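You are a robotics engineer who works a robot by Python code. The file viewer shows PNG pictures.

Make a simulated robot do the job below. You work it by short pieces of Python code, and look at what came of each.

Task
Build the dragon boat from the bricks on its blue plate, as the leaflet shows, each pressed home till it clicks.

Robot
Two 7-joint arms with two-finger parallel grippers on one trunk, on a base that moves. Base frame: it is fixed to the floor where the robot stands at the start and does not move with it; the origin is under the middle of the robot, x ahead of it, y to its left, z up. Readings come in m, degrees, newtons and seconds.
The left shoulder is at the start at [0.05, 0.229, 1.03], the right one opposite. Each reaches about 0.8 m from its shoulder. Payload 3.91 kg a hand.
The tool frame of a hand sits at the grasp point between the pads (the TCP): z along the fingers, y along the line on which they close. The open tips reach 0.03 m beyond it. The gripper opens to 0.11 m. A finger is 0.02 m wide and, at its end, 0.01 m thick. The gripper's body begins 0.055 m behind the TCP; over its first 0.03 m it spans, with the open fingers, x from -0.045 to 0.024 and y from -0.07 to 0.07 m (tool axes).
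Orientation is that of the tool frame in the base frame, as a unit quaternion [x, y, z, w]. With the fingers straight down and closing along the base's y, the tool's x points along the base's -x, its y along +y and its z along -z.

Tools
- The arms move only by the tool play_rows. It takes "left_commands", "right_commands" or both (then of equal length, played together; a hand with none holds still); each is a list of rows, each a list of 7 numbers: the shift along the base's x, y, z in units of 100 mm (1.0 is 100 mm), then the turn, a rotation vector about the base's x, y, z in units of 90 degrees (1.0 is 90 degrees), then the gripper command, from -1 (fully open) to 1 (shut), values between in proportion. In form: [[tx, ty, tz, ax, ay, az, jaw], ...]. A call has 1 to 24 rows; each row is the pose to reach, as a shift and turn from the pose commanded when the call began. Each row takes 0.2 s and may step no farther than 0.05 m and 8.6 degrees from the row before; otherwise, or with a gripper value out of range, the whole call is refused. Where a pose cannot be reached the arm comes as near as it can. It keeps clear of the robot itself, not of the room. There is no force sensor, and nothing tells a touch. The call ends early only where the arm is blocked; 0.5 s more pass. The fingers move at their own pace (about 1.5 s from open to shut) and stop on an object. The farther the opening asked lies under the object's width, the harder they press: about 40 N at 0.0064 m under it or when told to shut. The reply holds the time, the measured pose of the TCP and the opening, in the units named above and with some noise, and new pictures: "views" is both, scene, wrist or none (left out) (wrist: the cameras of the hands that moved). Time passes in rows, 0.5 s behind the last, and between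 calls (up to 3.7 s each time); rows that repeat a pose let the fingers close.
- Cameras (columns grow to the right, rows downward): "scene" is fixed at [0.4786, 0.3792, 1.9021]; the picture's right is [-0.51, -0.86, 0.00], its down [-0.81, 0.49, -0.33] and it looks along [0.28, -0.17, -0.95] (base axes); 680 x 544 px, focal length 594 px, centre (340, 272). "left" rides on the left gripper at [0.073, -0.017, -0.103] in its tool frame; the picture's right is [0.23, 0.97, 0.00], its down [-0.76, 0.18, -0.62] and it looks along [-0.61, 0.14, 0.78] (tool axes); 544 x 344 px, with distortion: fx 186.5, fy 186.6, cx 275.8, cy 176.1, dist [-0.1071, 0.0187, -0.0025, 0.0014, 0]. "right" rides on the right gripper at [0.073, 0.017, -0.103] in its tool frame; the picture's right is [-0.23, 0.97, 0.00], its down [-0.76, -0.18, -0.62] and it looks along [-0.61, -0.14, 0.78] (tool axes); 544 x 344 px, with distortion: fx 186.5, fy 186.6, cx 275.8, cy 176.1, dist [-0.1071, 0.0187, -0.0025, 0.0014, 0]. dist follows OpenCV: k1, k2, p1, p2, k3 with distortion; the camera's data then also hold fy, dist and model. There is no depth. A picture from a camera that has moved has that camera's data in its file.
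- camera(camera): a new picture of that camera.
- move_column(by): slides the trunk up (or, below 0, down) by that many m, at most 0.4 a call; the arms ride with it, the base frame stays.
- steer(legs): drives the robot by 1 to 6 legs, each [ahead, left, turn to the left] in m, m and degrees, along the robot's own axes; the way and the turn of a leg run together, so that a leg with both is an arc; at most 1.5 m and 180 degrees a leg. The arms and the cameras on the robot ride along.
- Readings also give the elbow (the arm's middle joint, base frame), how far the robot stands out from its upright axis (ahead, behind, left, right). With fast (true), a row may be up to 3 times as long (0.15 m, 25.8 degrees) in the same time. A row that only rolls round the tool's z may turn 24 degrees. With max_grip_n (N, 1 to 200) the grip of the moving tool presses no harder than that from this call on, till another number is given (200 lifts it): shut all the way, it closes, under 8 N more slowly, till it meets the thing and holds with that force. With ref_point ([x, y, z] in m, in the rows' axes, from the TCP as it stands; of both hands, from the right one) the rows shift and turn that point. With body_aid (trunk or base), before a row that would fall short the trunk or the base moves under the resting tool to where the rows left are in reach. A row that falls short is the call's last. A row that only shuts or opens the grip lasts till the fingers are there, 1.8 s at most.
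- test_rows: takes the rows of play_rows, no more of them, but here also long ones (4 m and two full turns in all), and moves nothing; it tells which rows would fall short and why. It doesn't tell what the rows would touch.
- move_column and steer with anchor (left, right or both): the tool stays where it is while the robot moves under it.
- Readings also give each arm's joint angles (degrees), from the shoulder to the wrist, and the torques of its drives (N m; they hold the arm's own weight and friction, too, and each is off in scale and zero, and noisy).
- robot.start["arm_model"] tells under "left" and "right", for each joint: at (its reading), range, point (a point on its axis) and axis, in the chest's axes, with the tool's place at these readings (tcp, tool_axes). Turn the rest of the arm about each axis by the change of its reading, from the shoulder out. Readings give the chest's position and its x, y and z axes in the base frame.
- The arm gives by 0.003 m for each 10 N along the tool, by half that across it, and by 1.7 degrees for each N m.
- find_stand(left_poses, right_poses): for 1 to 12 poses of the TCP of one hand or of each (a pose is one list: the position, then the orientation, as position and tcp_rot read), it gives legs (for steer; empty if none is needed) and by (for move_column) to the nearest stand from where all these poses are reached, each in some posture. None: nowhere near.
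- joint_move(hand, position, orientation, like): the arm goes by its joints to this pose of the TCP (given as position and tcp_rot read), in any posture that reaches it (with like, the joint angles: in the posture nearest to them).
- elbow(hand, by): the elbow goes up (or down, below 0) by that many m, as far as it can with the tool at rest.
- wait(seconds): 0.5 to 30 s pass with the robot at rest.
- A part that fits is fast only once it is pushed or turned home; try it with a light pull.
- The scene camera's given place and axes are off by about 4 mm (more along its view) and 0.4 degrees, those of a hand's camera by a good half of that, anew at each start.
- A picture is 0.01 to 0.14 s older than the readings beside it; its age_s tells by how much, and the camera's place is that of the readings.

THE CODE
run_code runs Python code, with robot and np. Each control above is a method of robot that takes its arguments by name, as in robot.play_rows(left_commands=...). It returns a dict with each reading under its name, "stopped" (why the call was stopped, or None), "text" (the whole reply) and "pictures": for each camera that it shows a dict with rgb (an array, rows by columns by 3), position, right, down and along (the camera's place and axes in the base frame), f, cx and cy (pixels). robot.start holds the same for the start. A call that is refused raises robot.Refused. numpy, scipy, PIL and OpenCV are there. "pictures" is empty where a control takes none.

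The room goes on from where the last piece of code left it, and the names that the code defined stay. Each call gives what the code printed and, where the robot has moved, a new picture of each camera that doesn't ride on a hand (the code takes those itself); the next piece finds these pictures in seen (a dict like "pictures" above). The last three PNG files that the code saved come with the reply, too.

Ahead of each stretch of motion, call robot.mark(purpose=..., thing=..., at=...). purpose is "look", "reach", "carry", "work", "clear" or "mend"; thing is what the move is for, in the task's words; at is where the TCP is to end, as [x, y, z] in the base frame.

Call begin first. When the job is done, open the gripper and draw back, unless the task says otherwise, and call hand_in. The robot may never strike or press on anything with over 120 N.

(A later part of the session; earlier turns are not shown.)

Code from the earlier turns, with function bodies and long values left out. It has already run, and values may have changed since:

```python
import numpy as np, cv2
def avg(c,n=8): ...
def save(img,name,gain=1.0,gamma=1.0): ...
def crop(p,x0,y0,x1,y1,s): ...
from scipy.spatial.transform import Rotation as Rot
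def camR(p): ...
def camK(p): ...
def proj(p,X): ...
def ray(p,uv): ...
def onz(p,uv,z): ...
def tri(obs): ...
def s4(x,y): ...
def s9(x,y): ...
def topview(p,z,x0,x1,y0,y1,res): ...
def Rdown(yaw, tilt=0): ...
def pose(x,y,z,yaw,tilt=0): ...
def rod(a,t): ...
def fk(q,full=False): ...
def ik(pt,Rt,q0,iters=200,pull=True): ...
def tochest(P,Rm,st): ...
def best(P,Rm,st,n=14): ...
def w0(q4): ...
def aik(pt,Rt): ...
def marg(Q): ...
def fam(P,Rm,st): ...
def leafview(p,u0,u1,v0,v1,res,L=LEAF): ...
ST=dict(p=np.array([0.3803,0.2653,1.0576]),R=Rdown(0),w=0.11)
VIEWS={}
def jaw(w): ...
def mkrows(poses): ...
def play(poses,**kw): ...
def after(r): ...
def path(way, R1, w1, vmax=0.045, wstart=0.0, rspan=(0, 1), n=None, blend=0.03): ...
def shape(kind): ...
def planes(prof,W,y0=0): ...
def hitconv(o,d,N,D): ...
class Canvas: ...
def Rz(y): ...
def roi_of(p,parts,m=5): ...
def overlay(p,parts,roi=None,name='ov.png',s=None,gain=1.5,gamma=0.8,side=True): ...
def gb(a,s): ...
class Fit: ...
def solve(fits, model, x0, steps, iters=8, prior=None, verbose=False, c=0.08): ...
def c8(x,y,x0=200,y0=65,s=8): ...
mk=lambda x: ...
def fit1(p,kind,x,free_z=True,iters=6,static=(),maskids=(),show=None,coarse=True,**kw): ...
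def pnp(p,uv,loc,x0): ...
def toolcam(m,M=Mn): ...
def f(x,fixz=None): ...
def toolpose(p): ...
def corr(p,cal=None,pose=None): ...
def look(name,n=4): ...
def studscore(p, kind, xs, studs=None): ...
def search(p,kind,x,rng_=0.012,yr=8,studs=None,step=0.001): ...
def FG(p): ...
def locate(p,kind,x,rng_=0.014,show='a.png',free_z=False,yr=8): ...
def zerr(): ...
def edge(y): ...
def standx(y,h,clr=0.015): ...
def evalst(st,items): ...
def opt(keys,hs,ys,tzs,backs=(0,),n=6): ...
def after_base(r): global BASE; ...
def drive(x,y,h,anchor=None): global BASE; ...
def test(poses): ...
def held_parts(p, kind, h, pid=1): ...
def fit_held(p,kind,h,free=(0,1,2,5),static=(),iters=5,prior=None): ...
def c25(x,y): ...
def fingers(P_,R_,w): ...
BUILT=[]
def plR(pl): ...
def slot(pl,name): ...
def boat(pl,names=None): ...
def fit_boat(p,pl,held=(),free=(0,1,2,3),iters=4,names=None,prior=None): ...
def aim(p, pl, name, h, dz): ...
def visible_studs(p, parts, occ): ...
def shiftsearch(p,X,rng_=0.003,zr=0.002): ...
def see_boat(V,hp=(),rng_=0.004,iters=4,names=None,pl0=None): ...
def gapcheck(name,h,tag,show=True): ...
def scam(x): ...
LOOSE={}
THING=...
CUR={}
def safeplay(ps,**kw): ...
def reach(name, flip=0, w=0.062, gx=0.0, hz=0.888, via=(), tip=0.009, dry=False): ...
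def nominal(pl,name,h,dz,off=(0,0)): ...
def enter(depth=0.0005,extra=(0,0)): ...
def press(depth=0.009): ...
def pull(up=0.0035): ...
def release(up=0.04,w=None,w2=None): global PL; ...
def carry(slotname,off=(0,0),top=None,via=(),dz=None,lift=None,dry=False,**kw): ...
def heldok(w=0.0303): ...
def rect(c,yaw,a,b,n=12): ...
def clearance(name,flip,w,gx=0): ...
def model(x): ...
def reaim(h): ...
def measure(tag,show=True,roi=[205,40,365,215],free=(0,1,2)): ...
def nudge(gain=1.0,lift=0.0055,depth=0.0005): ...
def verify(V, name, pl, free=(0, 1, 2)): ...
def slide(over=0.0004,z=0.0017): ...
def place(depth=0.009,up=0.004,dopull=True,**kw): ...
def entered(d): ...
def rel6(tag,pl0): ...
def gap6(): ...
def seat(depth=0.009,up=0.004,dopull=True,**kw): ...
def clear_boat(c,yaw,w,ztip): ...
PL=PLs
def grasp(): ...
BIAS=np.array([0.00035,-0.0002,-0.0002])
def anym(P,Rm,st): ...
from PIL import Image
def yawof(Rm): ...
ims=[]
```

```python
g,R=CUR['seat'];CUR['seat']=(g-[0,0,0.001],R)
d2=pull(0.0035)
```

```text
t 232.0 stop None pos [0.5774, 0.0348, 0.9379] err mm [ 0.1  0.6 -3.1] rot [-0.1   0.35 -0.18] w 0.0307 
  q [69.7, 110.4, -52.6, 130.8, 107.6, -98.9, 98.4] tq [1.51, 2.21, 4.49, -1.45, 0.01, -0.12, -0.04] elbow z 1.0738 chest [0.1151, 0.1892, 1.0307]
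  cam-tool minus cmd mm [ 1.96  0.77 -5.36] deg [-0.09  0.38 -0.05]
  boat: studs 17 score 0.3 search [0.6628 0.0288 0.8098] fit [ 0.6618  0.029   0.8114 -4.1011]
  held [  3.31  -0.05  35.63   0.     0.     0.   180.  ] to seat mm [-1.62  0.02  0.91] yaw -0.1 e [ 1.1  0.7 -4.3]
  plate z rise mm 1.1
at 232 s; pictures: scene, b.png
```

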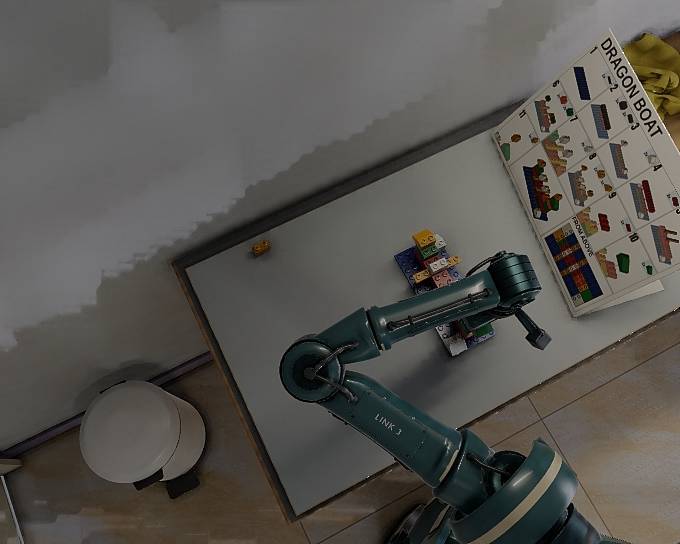

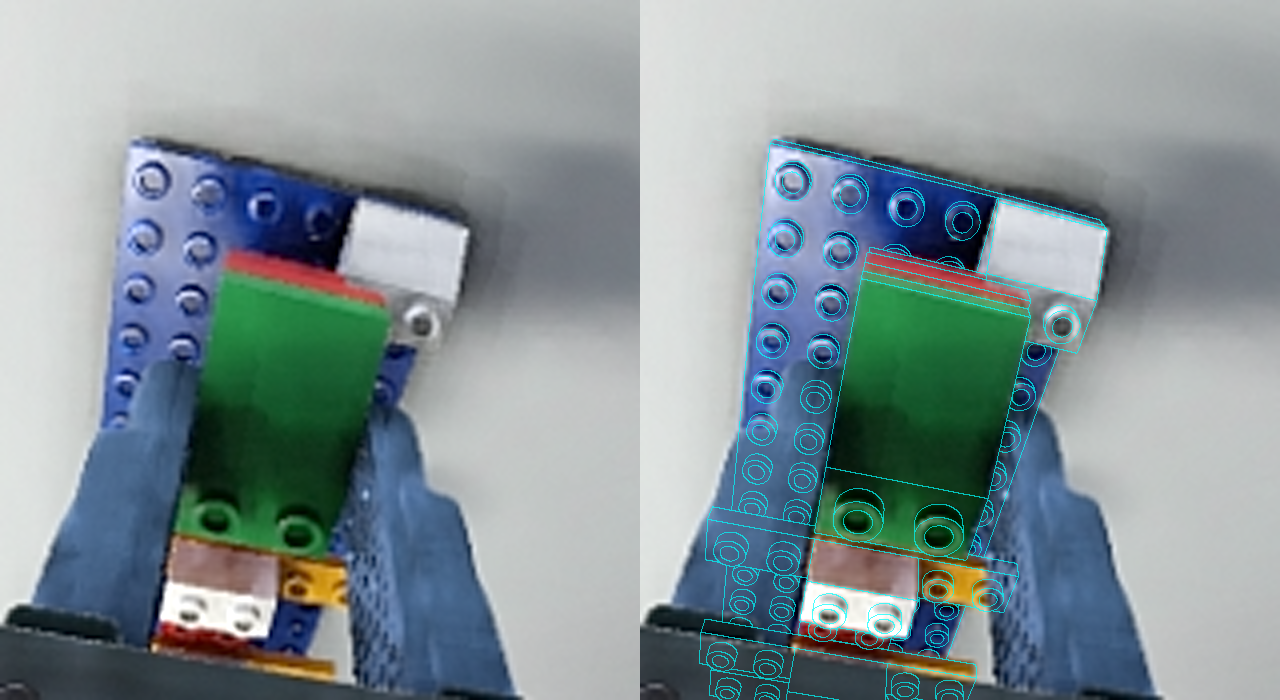

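```python
release(up=0.034,w=0.056)
reach('y12',0,0.056,gx=-0.001,hz=0.888,tip=0.008,via=[[0.86,0.25,0.935]],dry=True)
ps=path([[0.86,0.25,0.935],[0.918,0.286,0.888]],Rdown(3.4),0.056,blend=0.05);print(np.round([p[0] for p in ps],3))
```

```text
t 233.6 stop None pos [0.5778, 0.0331, 0.9702] err mm [ 0.5 -1.1 -1.3] rot [-0.1   0.35 -0.06] w 0.0554 
  q [70.3, 108.0, -46.2, 128.1, 111.0, -105.3, 99.6] tq [1.49, 1.94, 4.1, -0.79, 0.0, -0.15, 0.0] elbow z 1.0721 chest [0.115, 0.1892, 1.031]
  cam-tool minus cmd mm [ 0.5  -0.08 -3.63] deg [-0.11  0.36 -0.06]
  boat: studs 40 score 0.26 search [0.6613 0.0287 0.8086] fit [ 0.6601  0.029   0.8095 -4.014 ]
  PL [ 0.6599  0.0286  0.8103 -4.014 ]
13 every row is in reach
[[0.59  0.044 0.97 ]
 [0.61  0.059 0.967]
 [0.636 0.079 0.964]
 [0.665 0.102 0.96 ]
 [0.698 0.127 0.956]
 [0.733 0.153 0.951]
 [0.768 0.18  0.947]
 [0.803 0.206 0.942]
 [0.836 0.231 0.937]
 [0.865 0.252 0.926]
 [0.889 0.268 0.912]
 [0.906 0.279 0.897]
 [0.918 0.286 0.888]]
at 234 s; pictures: scene, c.png
```

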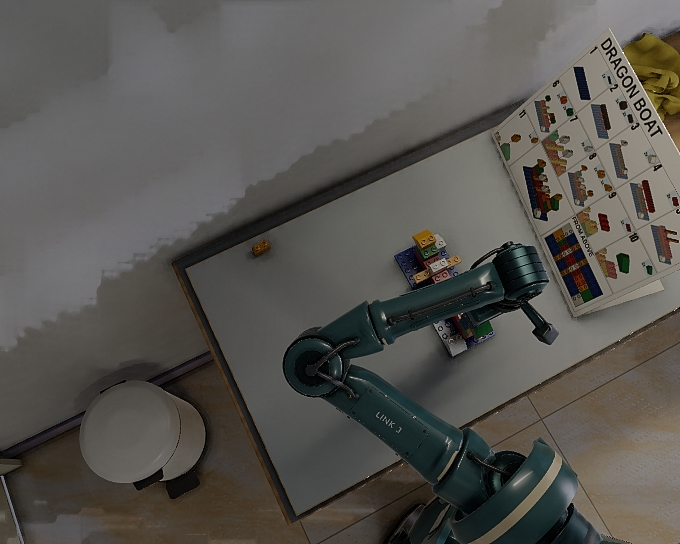

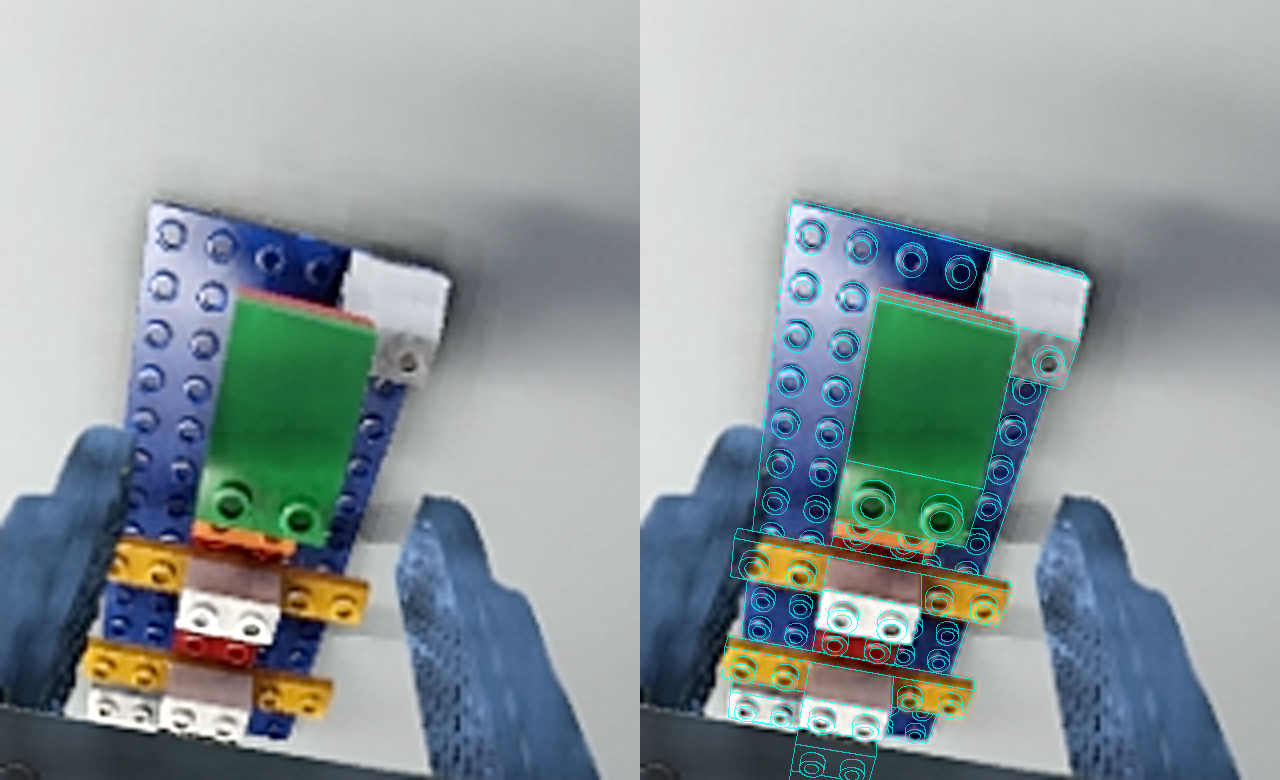

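```python
ST['p']=ST['p']-[0,0,0.001];ST['R']=Rot.from_rotvec([0,0.15,0],degrees=True)*ST['R']
reach('y12',0,0.056,gx=-0.001,hz=0.888,tip=0.008,via=[[0.86,0.25,0.935]])
print(CUR['x'])
Image.fromarray(np.clip(CUR['V']['rgb'],0,255).astype(np.uint8)).resize((1088,688),Image.LANCZOS).save('b.png')
```

```text
t 236.7 stop None pos [0.9182, 0.2853, 0.8854] err mm [-0.2 -0.7 -2.6] rot [ 0.23  0.01 -0.17] w 0.0554 
  q [72.1, 111.4, -77.1, 45.2, 97.1, -91.9, 16.2] tq [-1.81, 4.85, 3.58, -0.02, -0.08, -0.02, -0.02] elbow z 1.0643 chest [0.115, 0.1892, 1.0302]
  cam-tool minus cmd mm [ 0.58 -0.1  -3.04] deg [ 0.22  0.02 -0.19]
  search [0.9197 0.2848 0.8103 3.8806] score 0.75 fit [0.9194 0.285  0.8103 3.9215]
  moved from map mm [-0.  -1.1]
[0.91941029 0.28495604 0.8103     3.92150953]
at 237 s; pictures: scene, a.png, b.png
```

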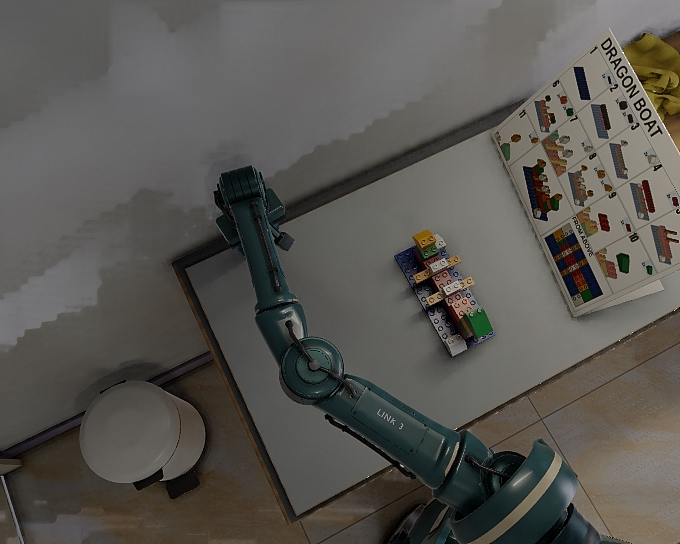

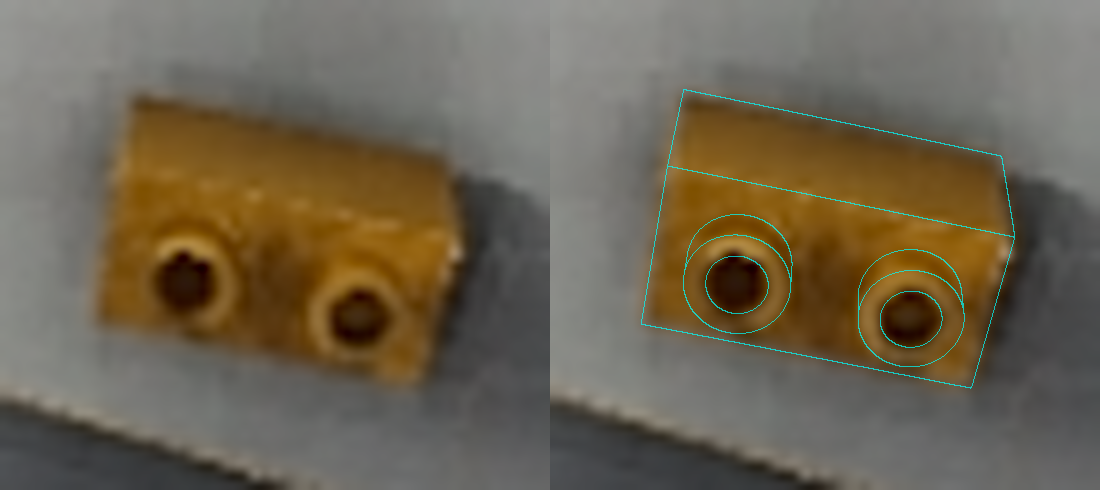

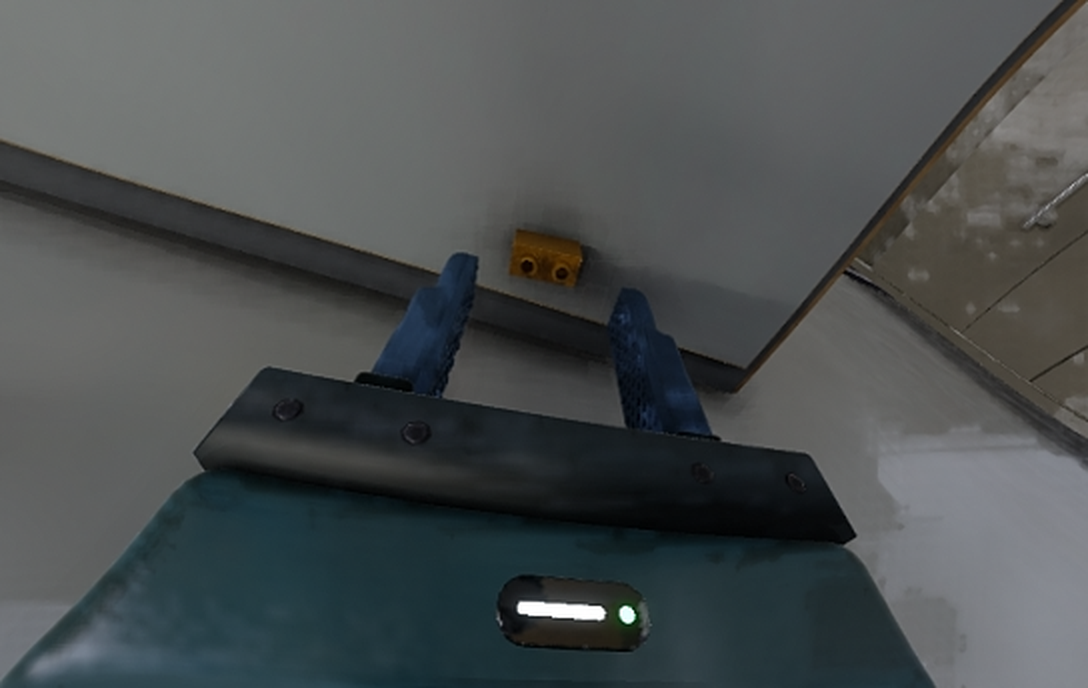

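```python
dd=np.array([0,0,-0.0018]);ST['p']=ST['p']+dd
CUR['V']['cmd']=(ST['p'].copy(),ST['R'])
CUR['gx']=-0.0003
grasp()
ps=carry('y12',top=0.99,lift=0.895,via=[[0.70,0.13,0.975]],dry=True)
print(np.round([p[0] for p in ps],3))
```

```text
t 238.5 stop None pos [0.9188, 0.2857, 0.8495] err mm [-0.2  0.7  0.8] rot [ 0.12 -0.23 -0.14] w 0.0305 
  q [76.3, 111.2, -86.7, 46.4, 100.0, -86.4, 17.2] tq [-1.21, 3.6, 3.5, -0.1, 0.02, -0.07, -0.06] elbow z 1.0536 chest [0.115, 0.1891, 1.0302]
  cam-tool minus cmd mm [-0.26 -0.28 -0.9 ] deg [ 0.13 -0.12 -0.31]
  search [0.9187 0.2842 0.8103 0.9215] score 0.57 fit [0.9186 0.2843 0.8103 3.0862]
  held [-0.73 -0.16 39.04  0.    0.    0.15  0.  ]
  z in hand by readings 38.05
18 every row is in reach
[[0.919 0.285 0.863]
 [0.918 0.284 0.883]
 [0.903 0.274 0.901]
 [0.88  0.257 0.909]
 [0.853 0.238 0.919]
 [0.824 0.218 0.93 ]
 [0.794 0.196 0.941]
 [0.763 0.174 0.952]
 [0.732 0.152 0.963]
 [0.701 0.13  0.974]
 [0.673 0.107 0.979]
 [0.648 0.085 0.983]
 [0.624 0.065 0.987]
 [0.605 0.049 0.99 ]
 [0.59  0.036 0.987]
 [0.588 0.034 0.973]
 [0.588 0.034 0.969]
 [0.588 0.034 0.967]]
at 239 s; pictures: scene, a.png
```

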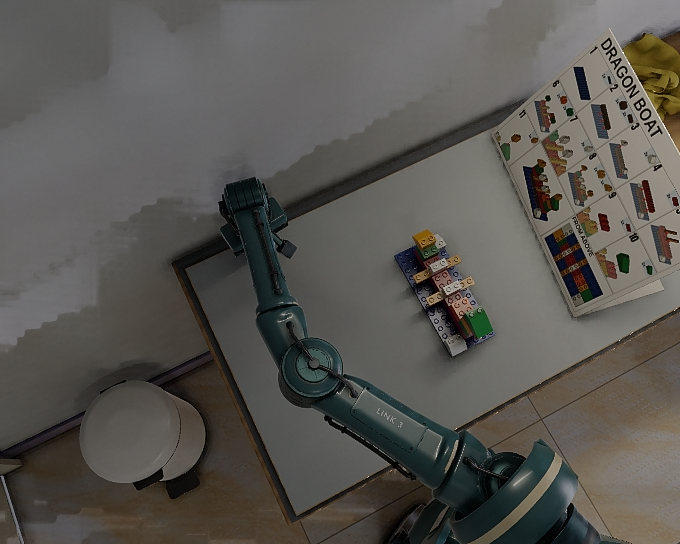

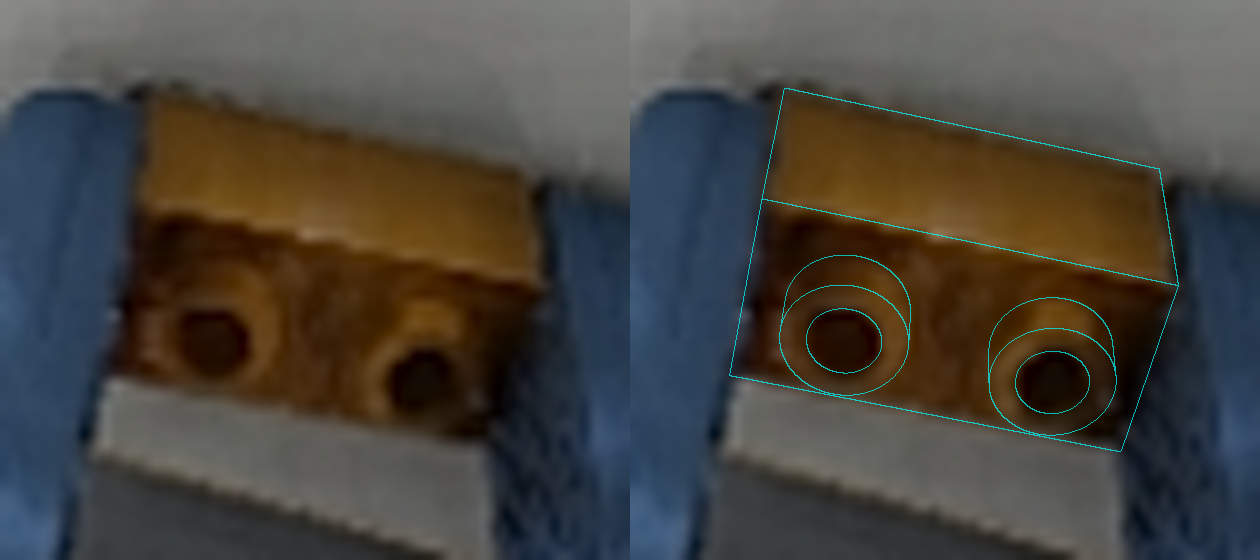

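```python
d=carry('y12',top=0.99,lift=0.895,via=[[0.70,0.13,0.975]])
print(np.round(CUR['pl'],4))
```

```text
t 242.4 stop None pos [0.5872, 0.0339, 0.9688] err mm [-0.6 -0.1  1.6] rot [-0.11  0.    0.23] w 0.0305 
  q [53.3, 115.5, -35.6, 126.5, 114.1, -96.7, 94.3] tq [2.07, 5.5, 4.02, -1.37, 0.0, -0.01, -0.12] elbow z 1.1137 chest [0.116, 0.1893, 1.0287]
  cam-tool minus cmd mm [1.49 1.05 0.3 ] deg [-0.08 -0.13  0.17]
  boat: studs 29 score 0.24 search [0.6622 0.0296 0.8101] fit [ 0.662   0.0298  0.8103 -4.1081]
  held [-0.55 -0.52 38.26  0.    0.    0.    0.  ] to seat mm [  0.19   0.6  -10.17] yaw -0.26 e [0.4 0.5 0.9]
[ 0.662   0.0298  0.8103 -4.1081]
at 242 s; pictures: scene, b.png
```

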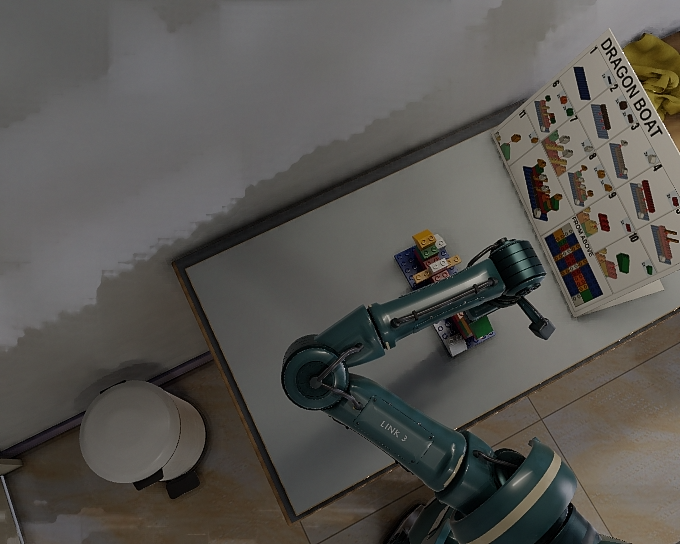

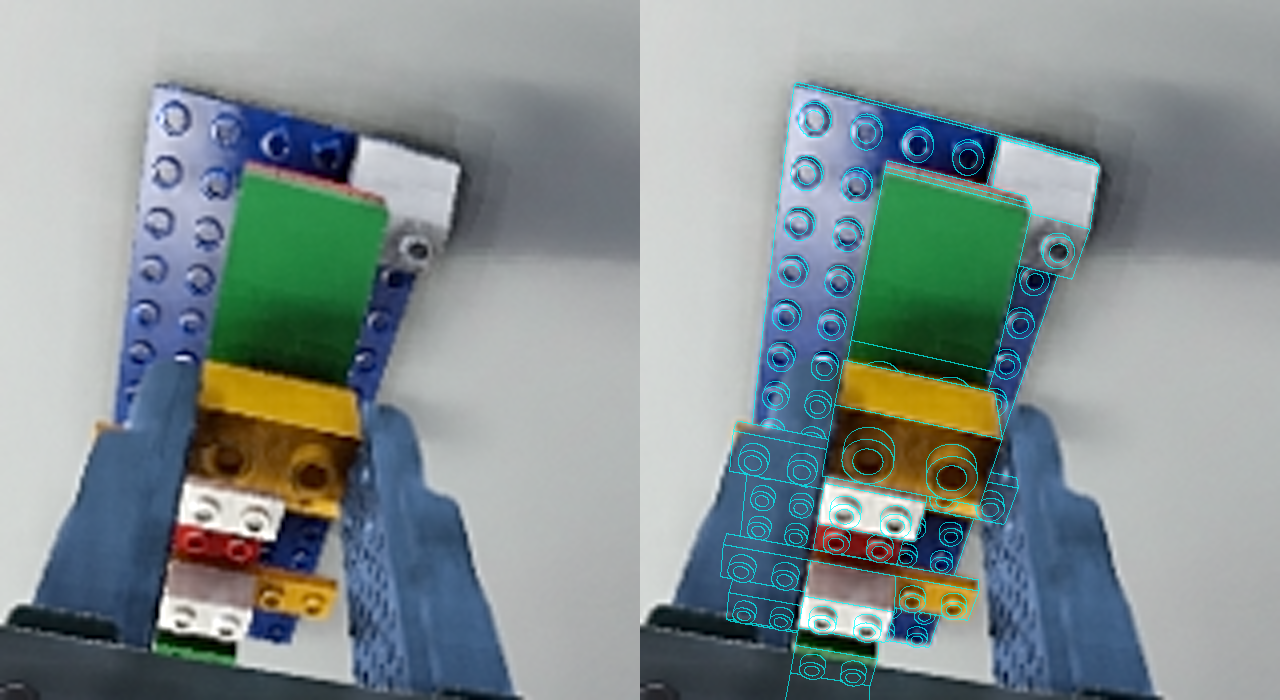

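```python
BIAS[:]=[0.00065,-0.0003,-0.0002]
enter();d=measure('in');print(entered(d))
```

```text
t 243.3 stop None pos [0.5882, 0.0347, 0.9586] err mm [-0.6  0.4  2.2] rot [-0.24 -0.22  0.04] w 0.0305 
  q [53.4, 115.9, -37.9, 127.2, 112.9, -94.7, 93.4] tq [1.32, 4.76, 3.01, -0.88, 0.04, 0.1, -0.09] elbow z 1.1157 chest [0.1158, 0.1894, 1.0288]
  cam-tool minus cmd mm [ 0.05 -1.82  0.81] deg [-0.21 -0.1  -0.  ]
  boat: studs 26 score 0.22 search [0.6609 0.0269 0.8096] fit [ 0.6607  0.0275  0.8095 -3.9676]
  held [-0.69 -0.55 38.41  0.    0.    0.    0.  ] to seat mm [-0.71  0.64 -0.52] yaw 0.31 e [-0.3 -0.7  1.5]
True
at 243 s; pictures: scene, b.png
```

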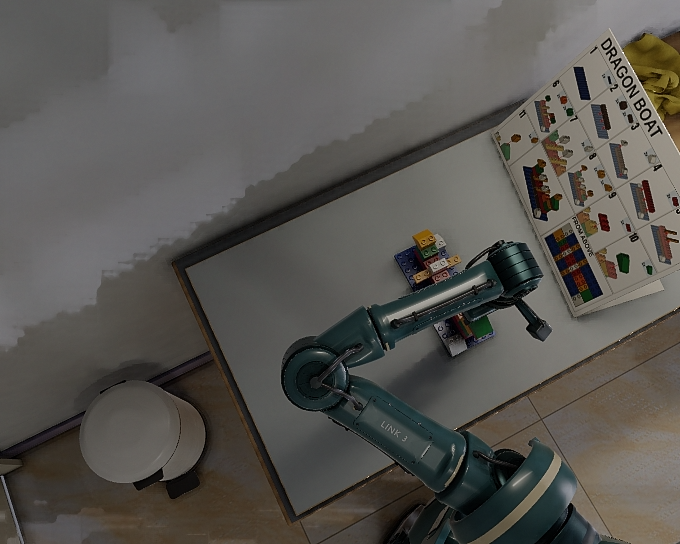

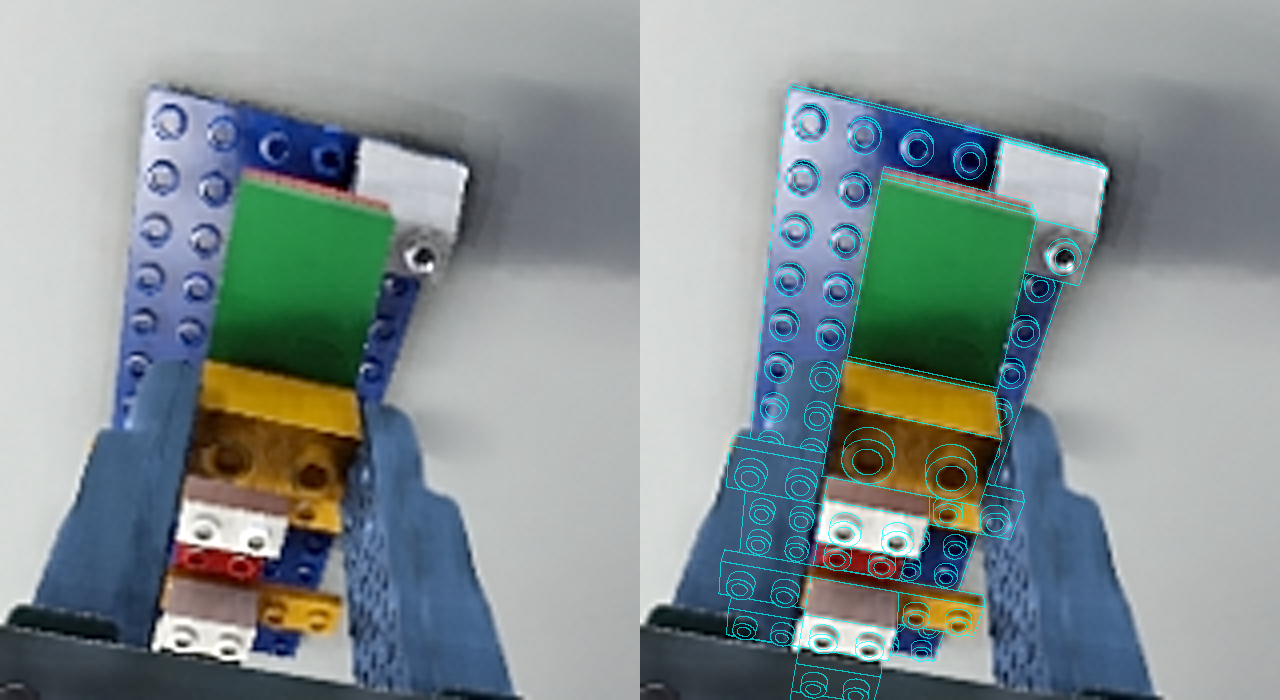

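```python
ok=seat(0.006,0.003);print(ok)
```

```text
t 243.9 stop None pos [0.5879, 0.0349, 0.9581] err mm [-0.9  0.6  7.2] rot [-0.25 -0.45 -0.08] w 0.0305 
  q [53.4, 115.9, -38.1, 127.3, 112.7, -94.5, 93.4] tq [-1.44, 3.29, 0.22, 0.5, 0.07, 0.26, -0.02] elbow z 1.1157 chest [0.1156, 0.1894, 1.0277]
  cam-tool minus cmd mm [-0.03 -0.71  6.81] deg [-0.24 -0.34 -0.02]
  boat: studs 25 score 0.21 search [0.6614 0.0279 0.8106] fit [ 0.661   0.0284  0.8106 -4.0157]
  held [-0.77 -0.52 38.42  0.    0.    0.    0.  ] to seat mm [-0.6   0.49  0.12] yaw 0.29 e [-0.5 -0.1  7. ]
  drop mm 0.64
t 244.9 stop None pos [0.5884, 0.0352, 0.9615] err mm [-0.4  0.9  1.6] rot [-0.12 -0.11 -0.08] w 0.0305 
  q [53.3, 115.8, -37.3, 127.0, 113.3, -95.3, 93.5] tq [1.71, 4.92, 4.57, -1.9, 0.09, -0.03, -0.05] elbow z 1.1157 chest [0.1144, 0.1895, 1.0289]
  cam-tool minus cmd mm [0.27 0.05 0.57] deg [-0.12 -0.05 -0.08]
  boat: studs 26 score 0.22 search [0.6609 0.0286 0.8118] fit [ 0.6606  0.0291  0.8118 -4.212 ]
  held [-0.63 -0.59 38.36  0.    0.    0.    0.  ] to seat mm [-0.99  0.62 -1.47] yaw 0.14 e [-0.1  0.5  1.1]
  plate z rise mm 1.5
  6dof [ 0.6594  0.0291  0.812  -4.14    0.0473  1.068 ] to seat [-0.09  0.55  0.07]
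  6dof [ 0.6606  0.0284  0.8106 -4.0016  0.015   0.3127] to seat [-0.32  0.5   0.52]
True
at 245 s; pictures: scene, b.png
```

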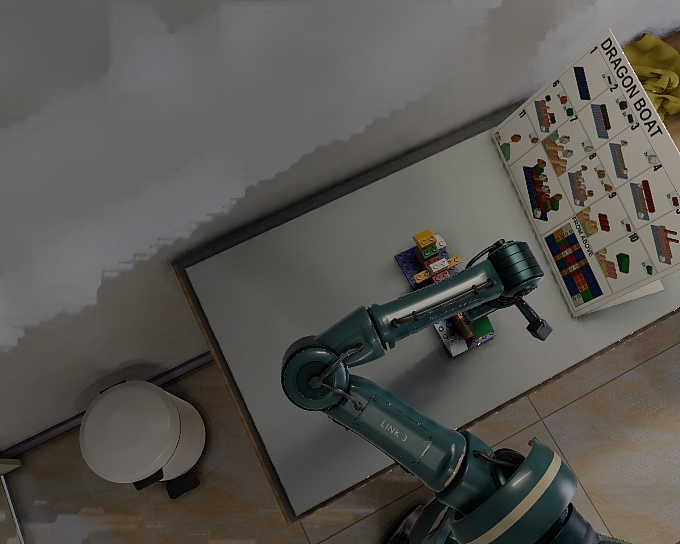

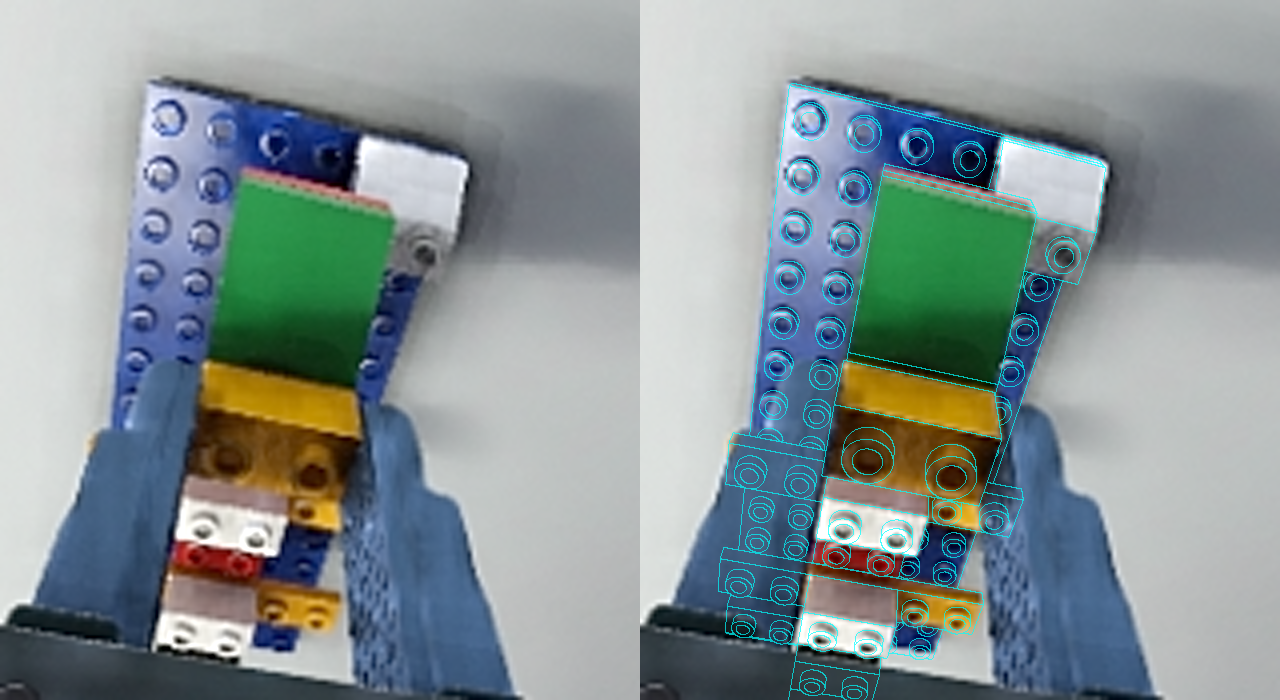

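```python
ims=[]
for t in ['pre','in','press','pull']:
    V=VIEWS['y12_'+t]
    a=np.clip(V['rgb'][52:160,232:332]*1.35,0,255).astype(np.uint8)
    ims.append(np.array(Image.fromarray(a).resize((600,648),Image.BICUBIC)))
Image.fromarray(np.vstack([np.hstack(ims[:2]),np.hstack(ims[2:])])).save('a.png')
for t in ['pre','in','press','pull']:
    V=VIEWS['y12_'+t];print(t,np.round(V['tp'],4),V['log']['pos'],np.round(V['cmd'][0],4))
```

```text
pre [0.5893 0.035  0.9675] [0.5872 0.0339 0.9688] [0.5878 0.034  0.9672]
in [0.5889 0.0325 0.9572] [0.5882 0.0347 0.9586] [0.5888 0.0343 0.9564]
press [0.5888 0.0336 0.9577] [0.5879 0.0349 0.9581] [0.5888 0.0343 0.9509]
pull [0.5891 0.0344 0.9604] [0.5884 0.0352 0.9615] [0.5888 0.0343 0.9599]
at 245 s; pictures: a.png
```

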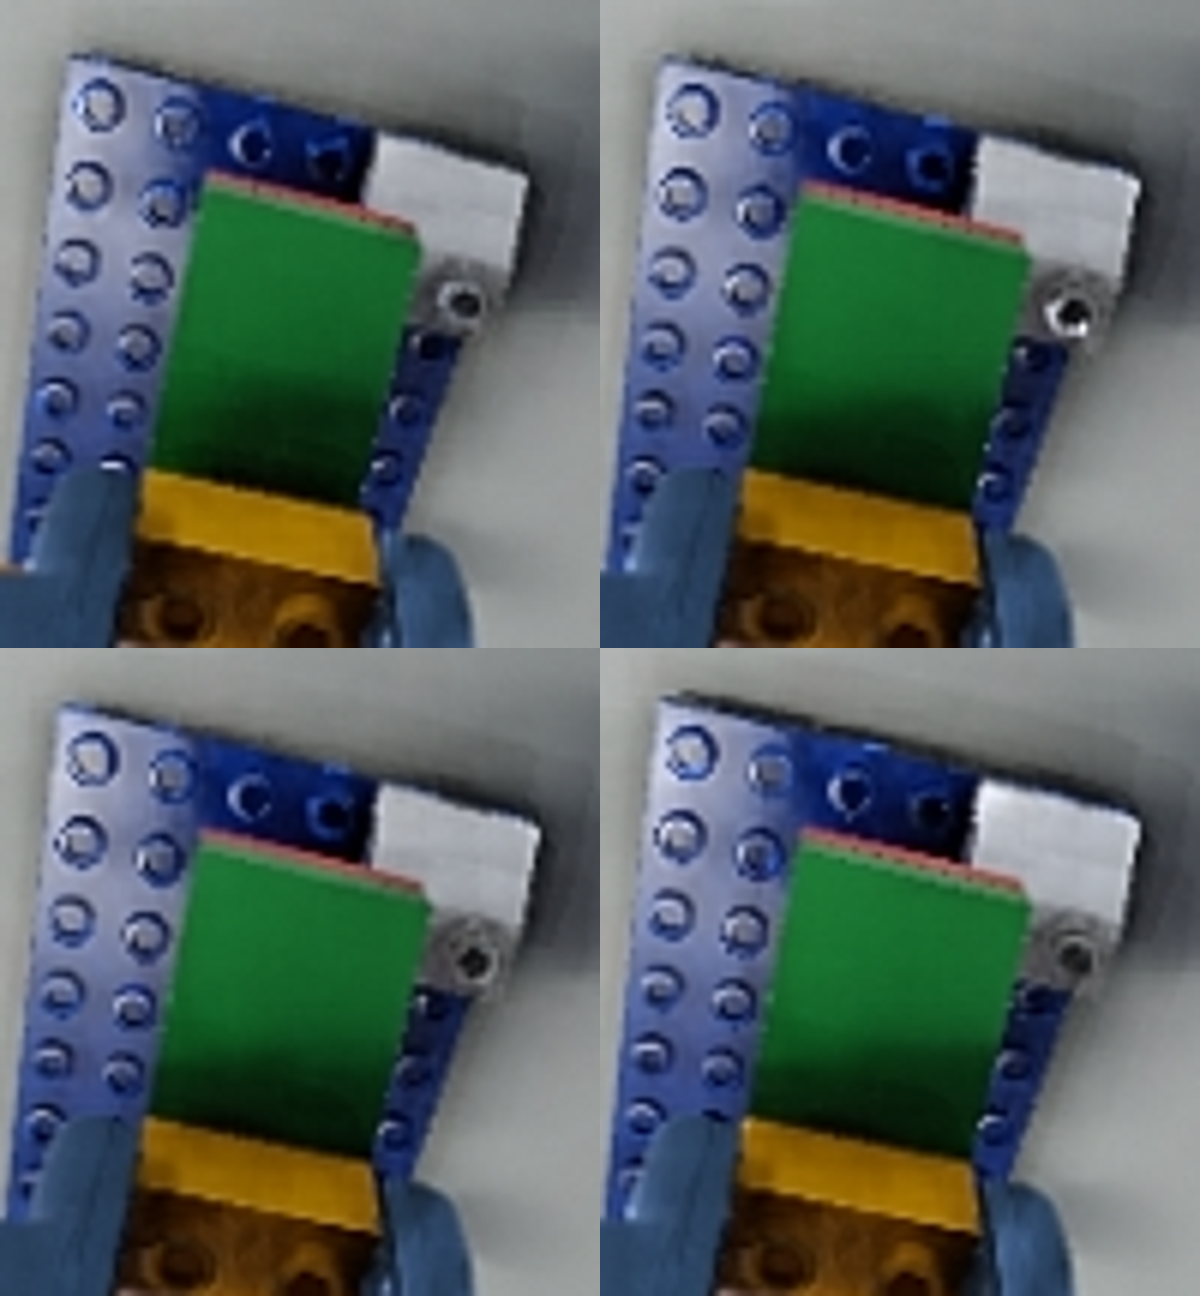

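```python
g,R=CUR['seat'];CUR['seat']=(g-[0,0,0.0005],R)
release(up=0.04,w=0.06)
V=VIEWS['y12_done']
Image.fromarray(np.clip(V['rgb'],0,255).astype(np.uint8)).resize((1088,688),Image.LANCZOS).save('b.png')
```

```text
t 246.4 stop None pos [0.5883, 0.0359, 0.9984] err mm [-0.5  1.6  2. ] rot [-0.12 -0.22 -0.08] w 0.0603 
  q [52.1, 114.7, -28.7, 123.6, 117.2, -102.0, 94.1] tq [1.17, 4.76, 3.65, -1.83, 0.05, -0.06, -0.05] elbow z 1.1181 chest [0.1143, 0.1895, 1.0289]
  cam-tool minus cmd mm [-0.44  0.33  1.41] deg [-0.09 -0.16 -0.05]
  boat: studs 53 score 0.15 search [0.6616 0.0273 0.8091] fit [ 0.6606  0.0278  0.81   -4.1126]
  PL [ 0.6607  0.0281  0.8103 -4.1126]
at 246 s; pictures: scene, c.png, b.png
```

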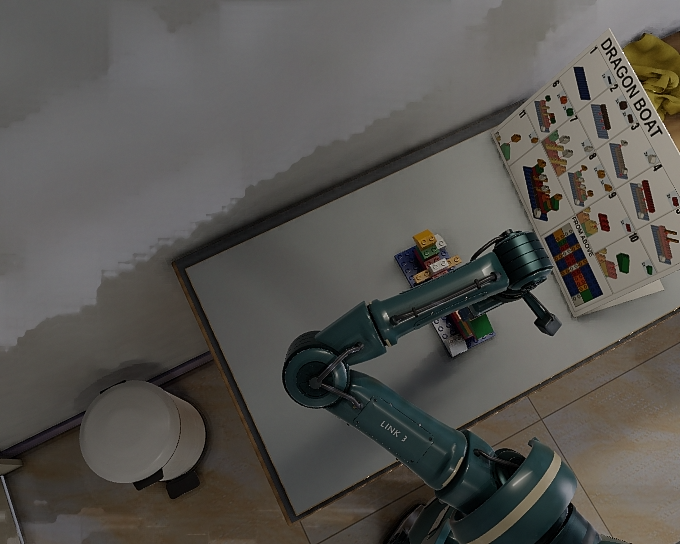

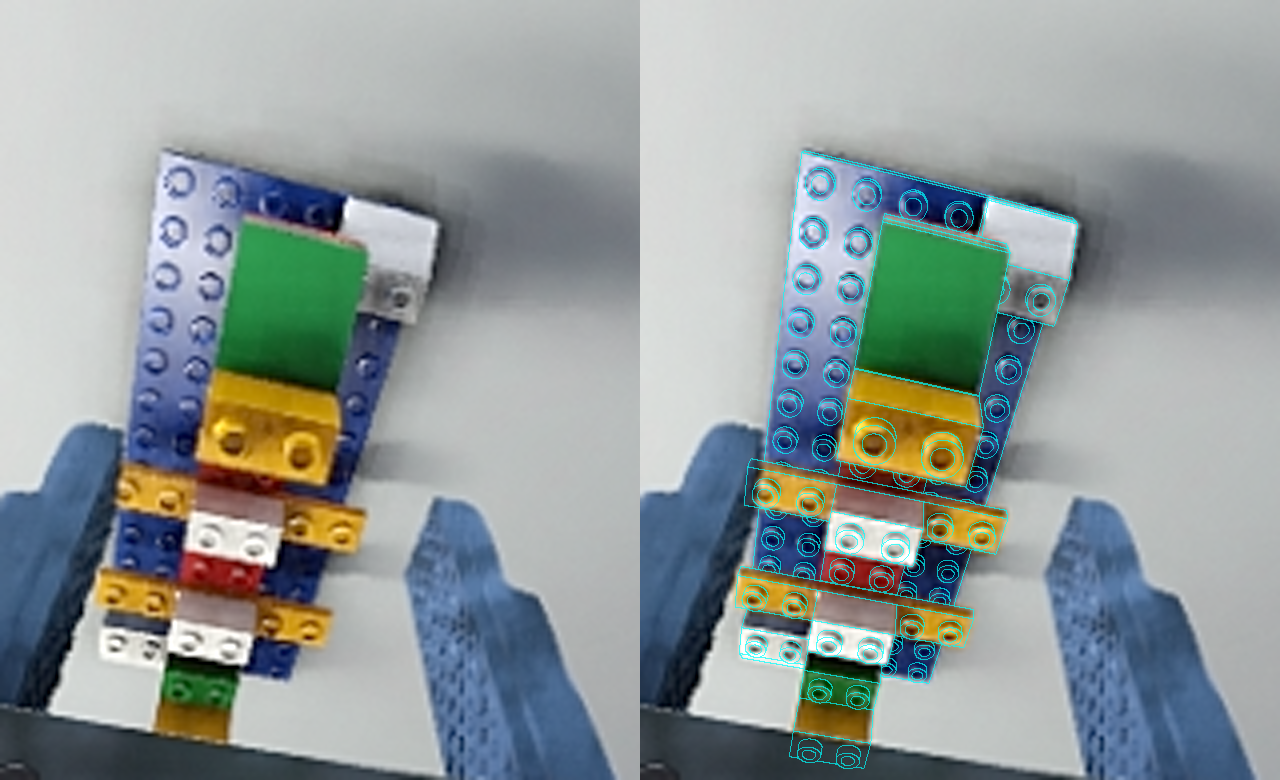

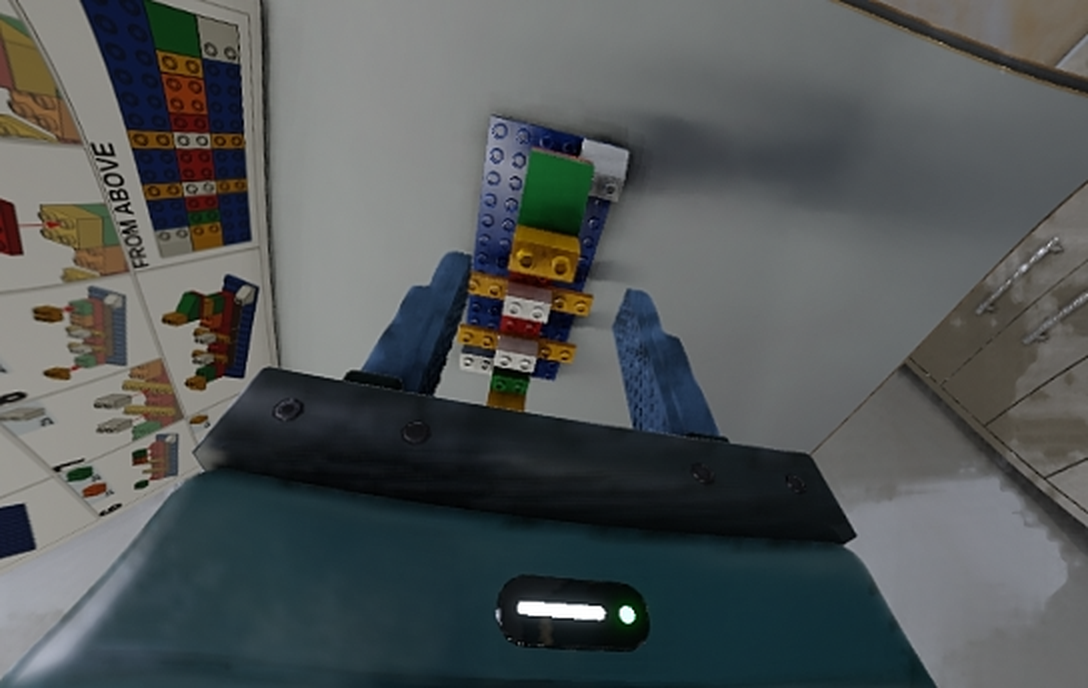

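```python
V=VIEWS['y12_done'];pl=see_boat(V)
for n in ['y12','gslope','w12N','w12F','oarN','oarF']: verify(V,n,pl)
g=np.array([0.66,0.22,1.02])
ps=path([[0.60,0.07,1.015],g],Rdown(-15),0.11,blend=0.04)
print(len(ps),test(ps))
robot.mark(purpose='clear',thing='dragon boat',at=g.tolist())
safeplay(ps)
V=look('final',n=8)
Image.fromarray(np.clip(V['rgb'],0,255).astype(np.uint8)).resize((1088,688),Image.LANCZOS).save('b.png')
p=avg('scene',8)
Image.fromarray(np.clip(p['rgb'][205:375,370:610]*1.5,0,255).astype(np.uint8)).resize((1440,1020),Image.LANCZOS).save('a.png')
```

```text
boat: studs 52 score 0.15 search [0.6612 0.0273 0.8096] fit [ 0.6605  0.0278  0.8101 -4.1134]
  verify y12 [ 0.44 -0.09 -0.57] sd [0.09 0.05 0.22]
  verify gslope [ 0.56 -0.03  0.67] sd [0.09 0.05 0.19]
  verify w12N [-0.21  0.    0.57] sd [0.18 0.08 0.29]
  verify w12F [-0.12 -0.05  0.52] sd [0.17 0.09 0.21]
  verify oarN [-0.12 -0.14  0.47] sd [0.12 0.13 0.21]
  verify oarF [ 0.25 -0.01 -0.76] sd [0.17 0.14 0.26]
6 every row is in reach
t 248.1 stop None pos [0.6601, 0.2196, 1.0205] err mm [ 0.1 -0.4  0.5] rot [-0.13 -0.1   0.05] w 0.1096 
  q [74.1, 143.9, -52.4, 115.3, 114.6, -108.5, 43.3] tq [-4.45, 1.31, 4.45, -1.3, -0.04, -0.12, 0.0] elbow z 1.1057 chest [0.1143, 0.1894, 1.0294]
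  cam-tool minus cmd mm [-0.54 -0.44  0.19] deg [-0.17 -0.14  0.11]
at 248 s; pictures: scene, b.png, a.png
```

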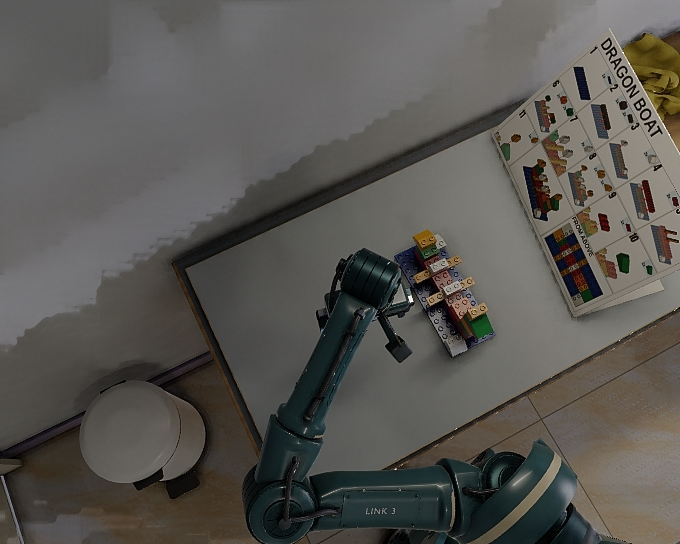

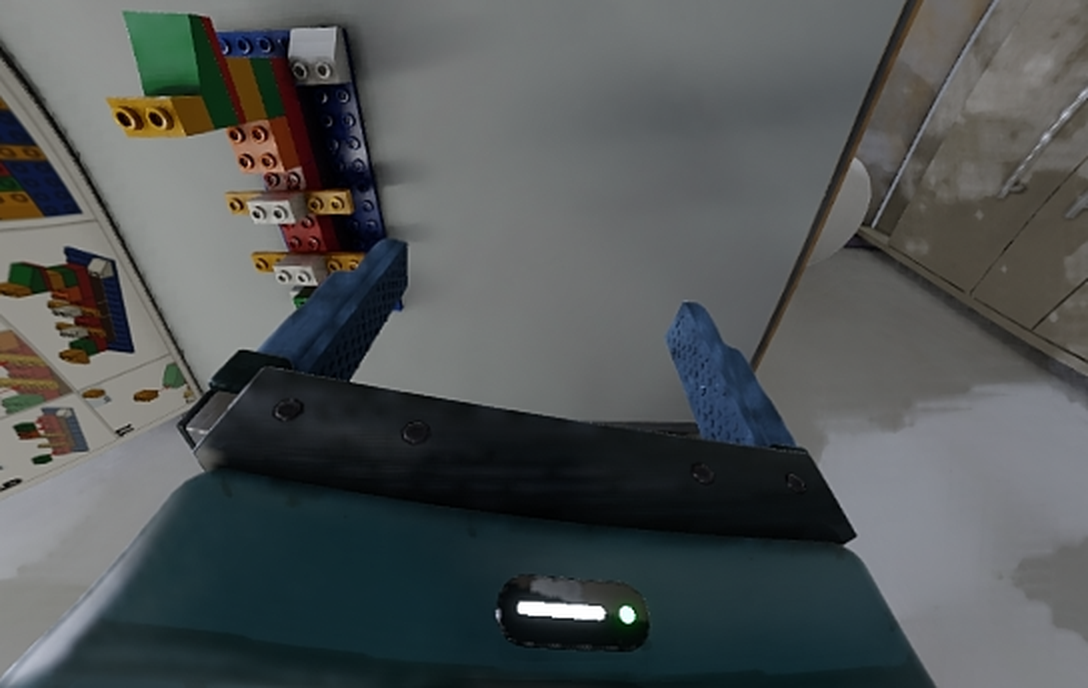

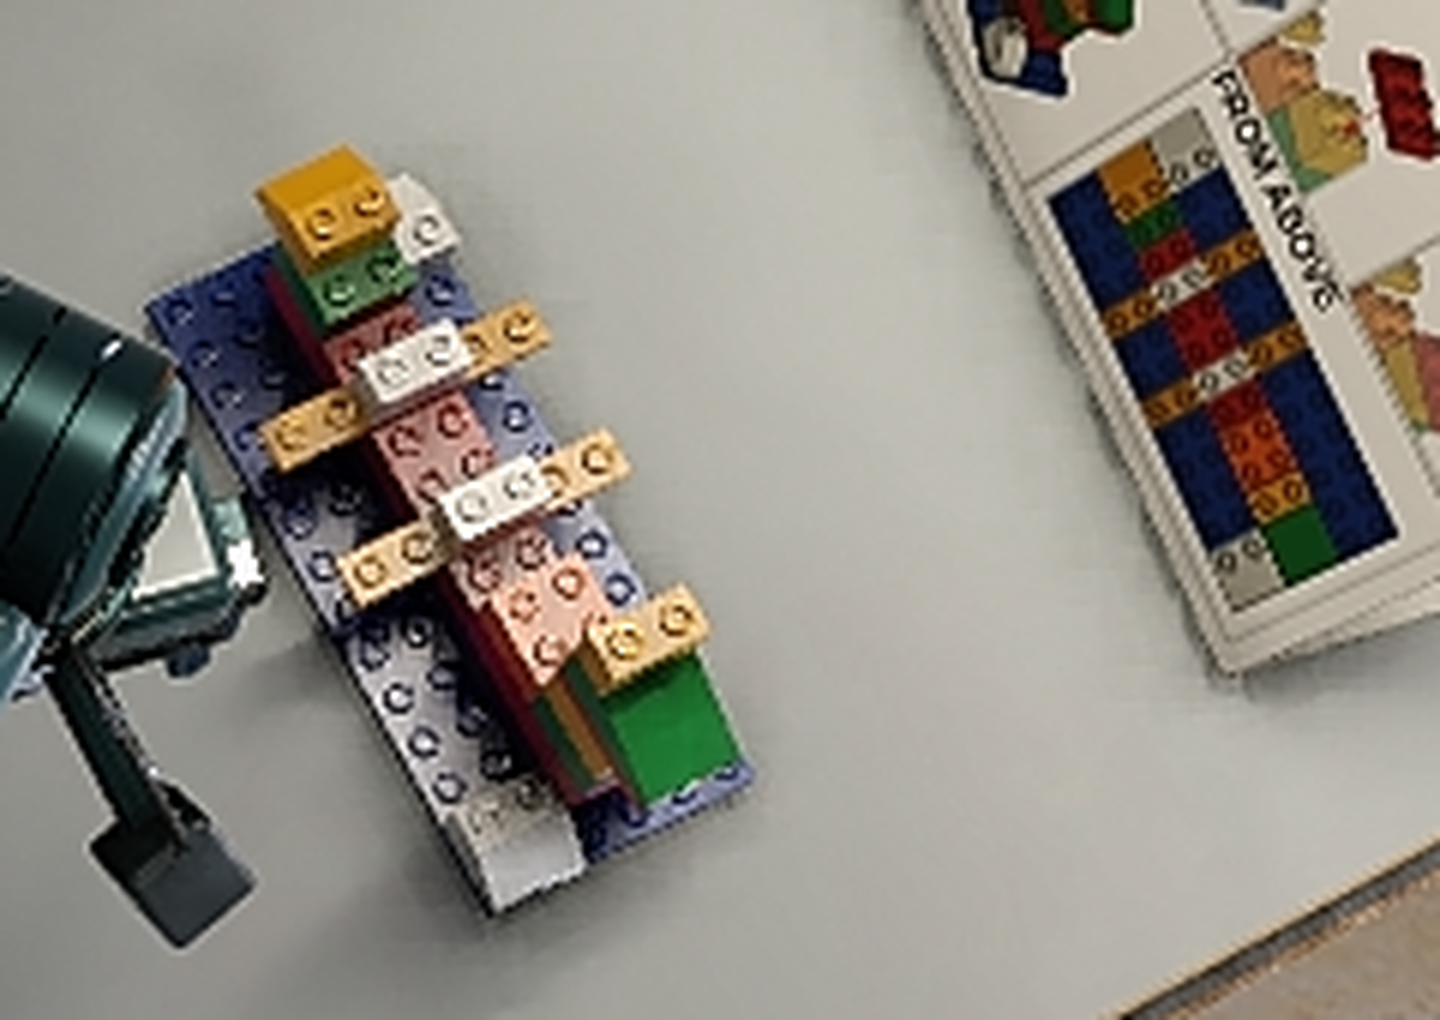

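```python
V=VIEWS['final']
Image.fromarray(np.clip(V['rgb'][0:160,45:215]*1.7,0,255).astype(np.uint8)).resize((1190,1120),Image.LANCZOS).save('b.png')
s0=robot.start['pictures']['scene']['rgb'].astype(np.uint8);s1=np.clip(avg('scene',4)['rgb'],0,255).astype(np.uint8)
Image.fromarray(np.hstack([s0,s1])).save('a.png')
print(len(BUILT),LOOSE,np.round(PL,4))
```

```text
20 {} [ 0.6607  0.0281  0.8103 -4.1126]
at 248 s; pictures: b.png, a.png
```

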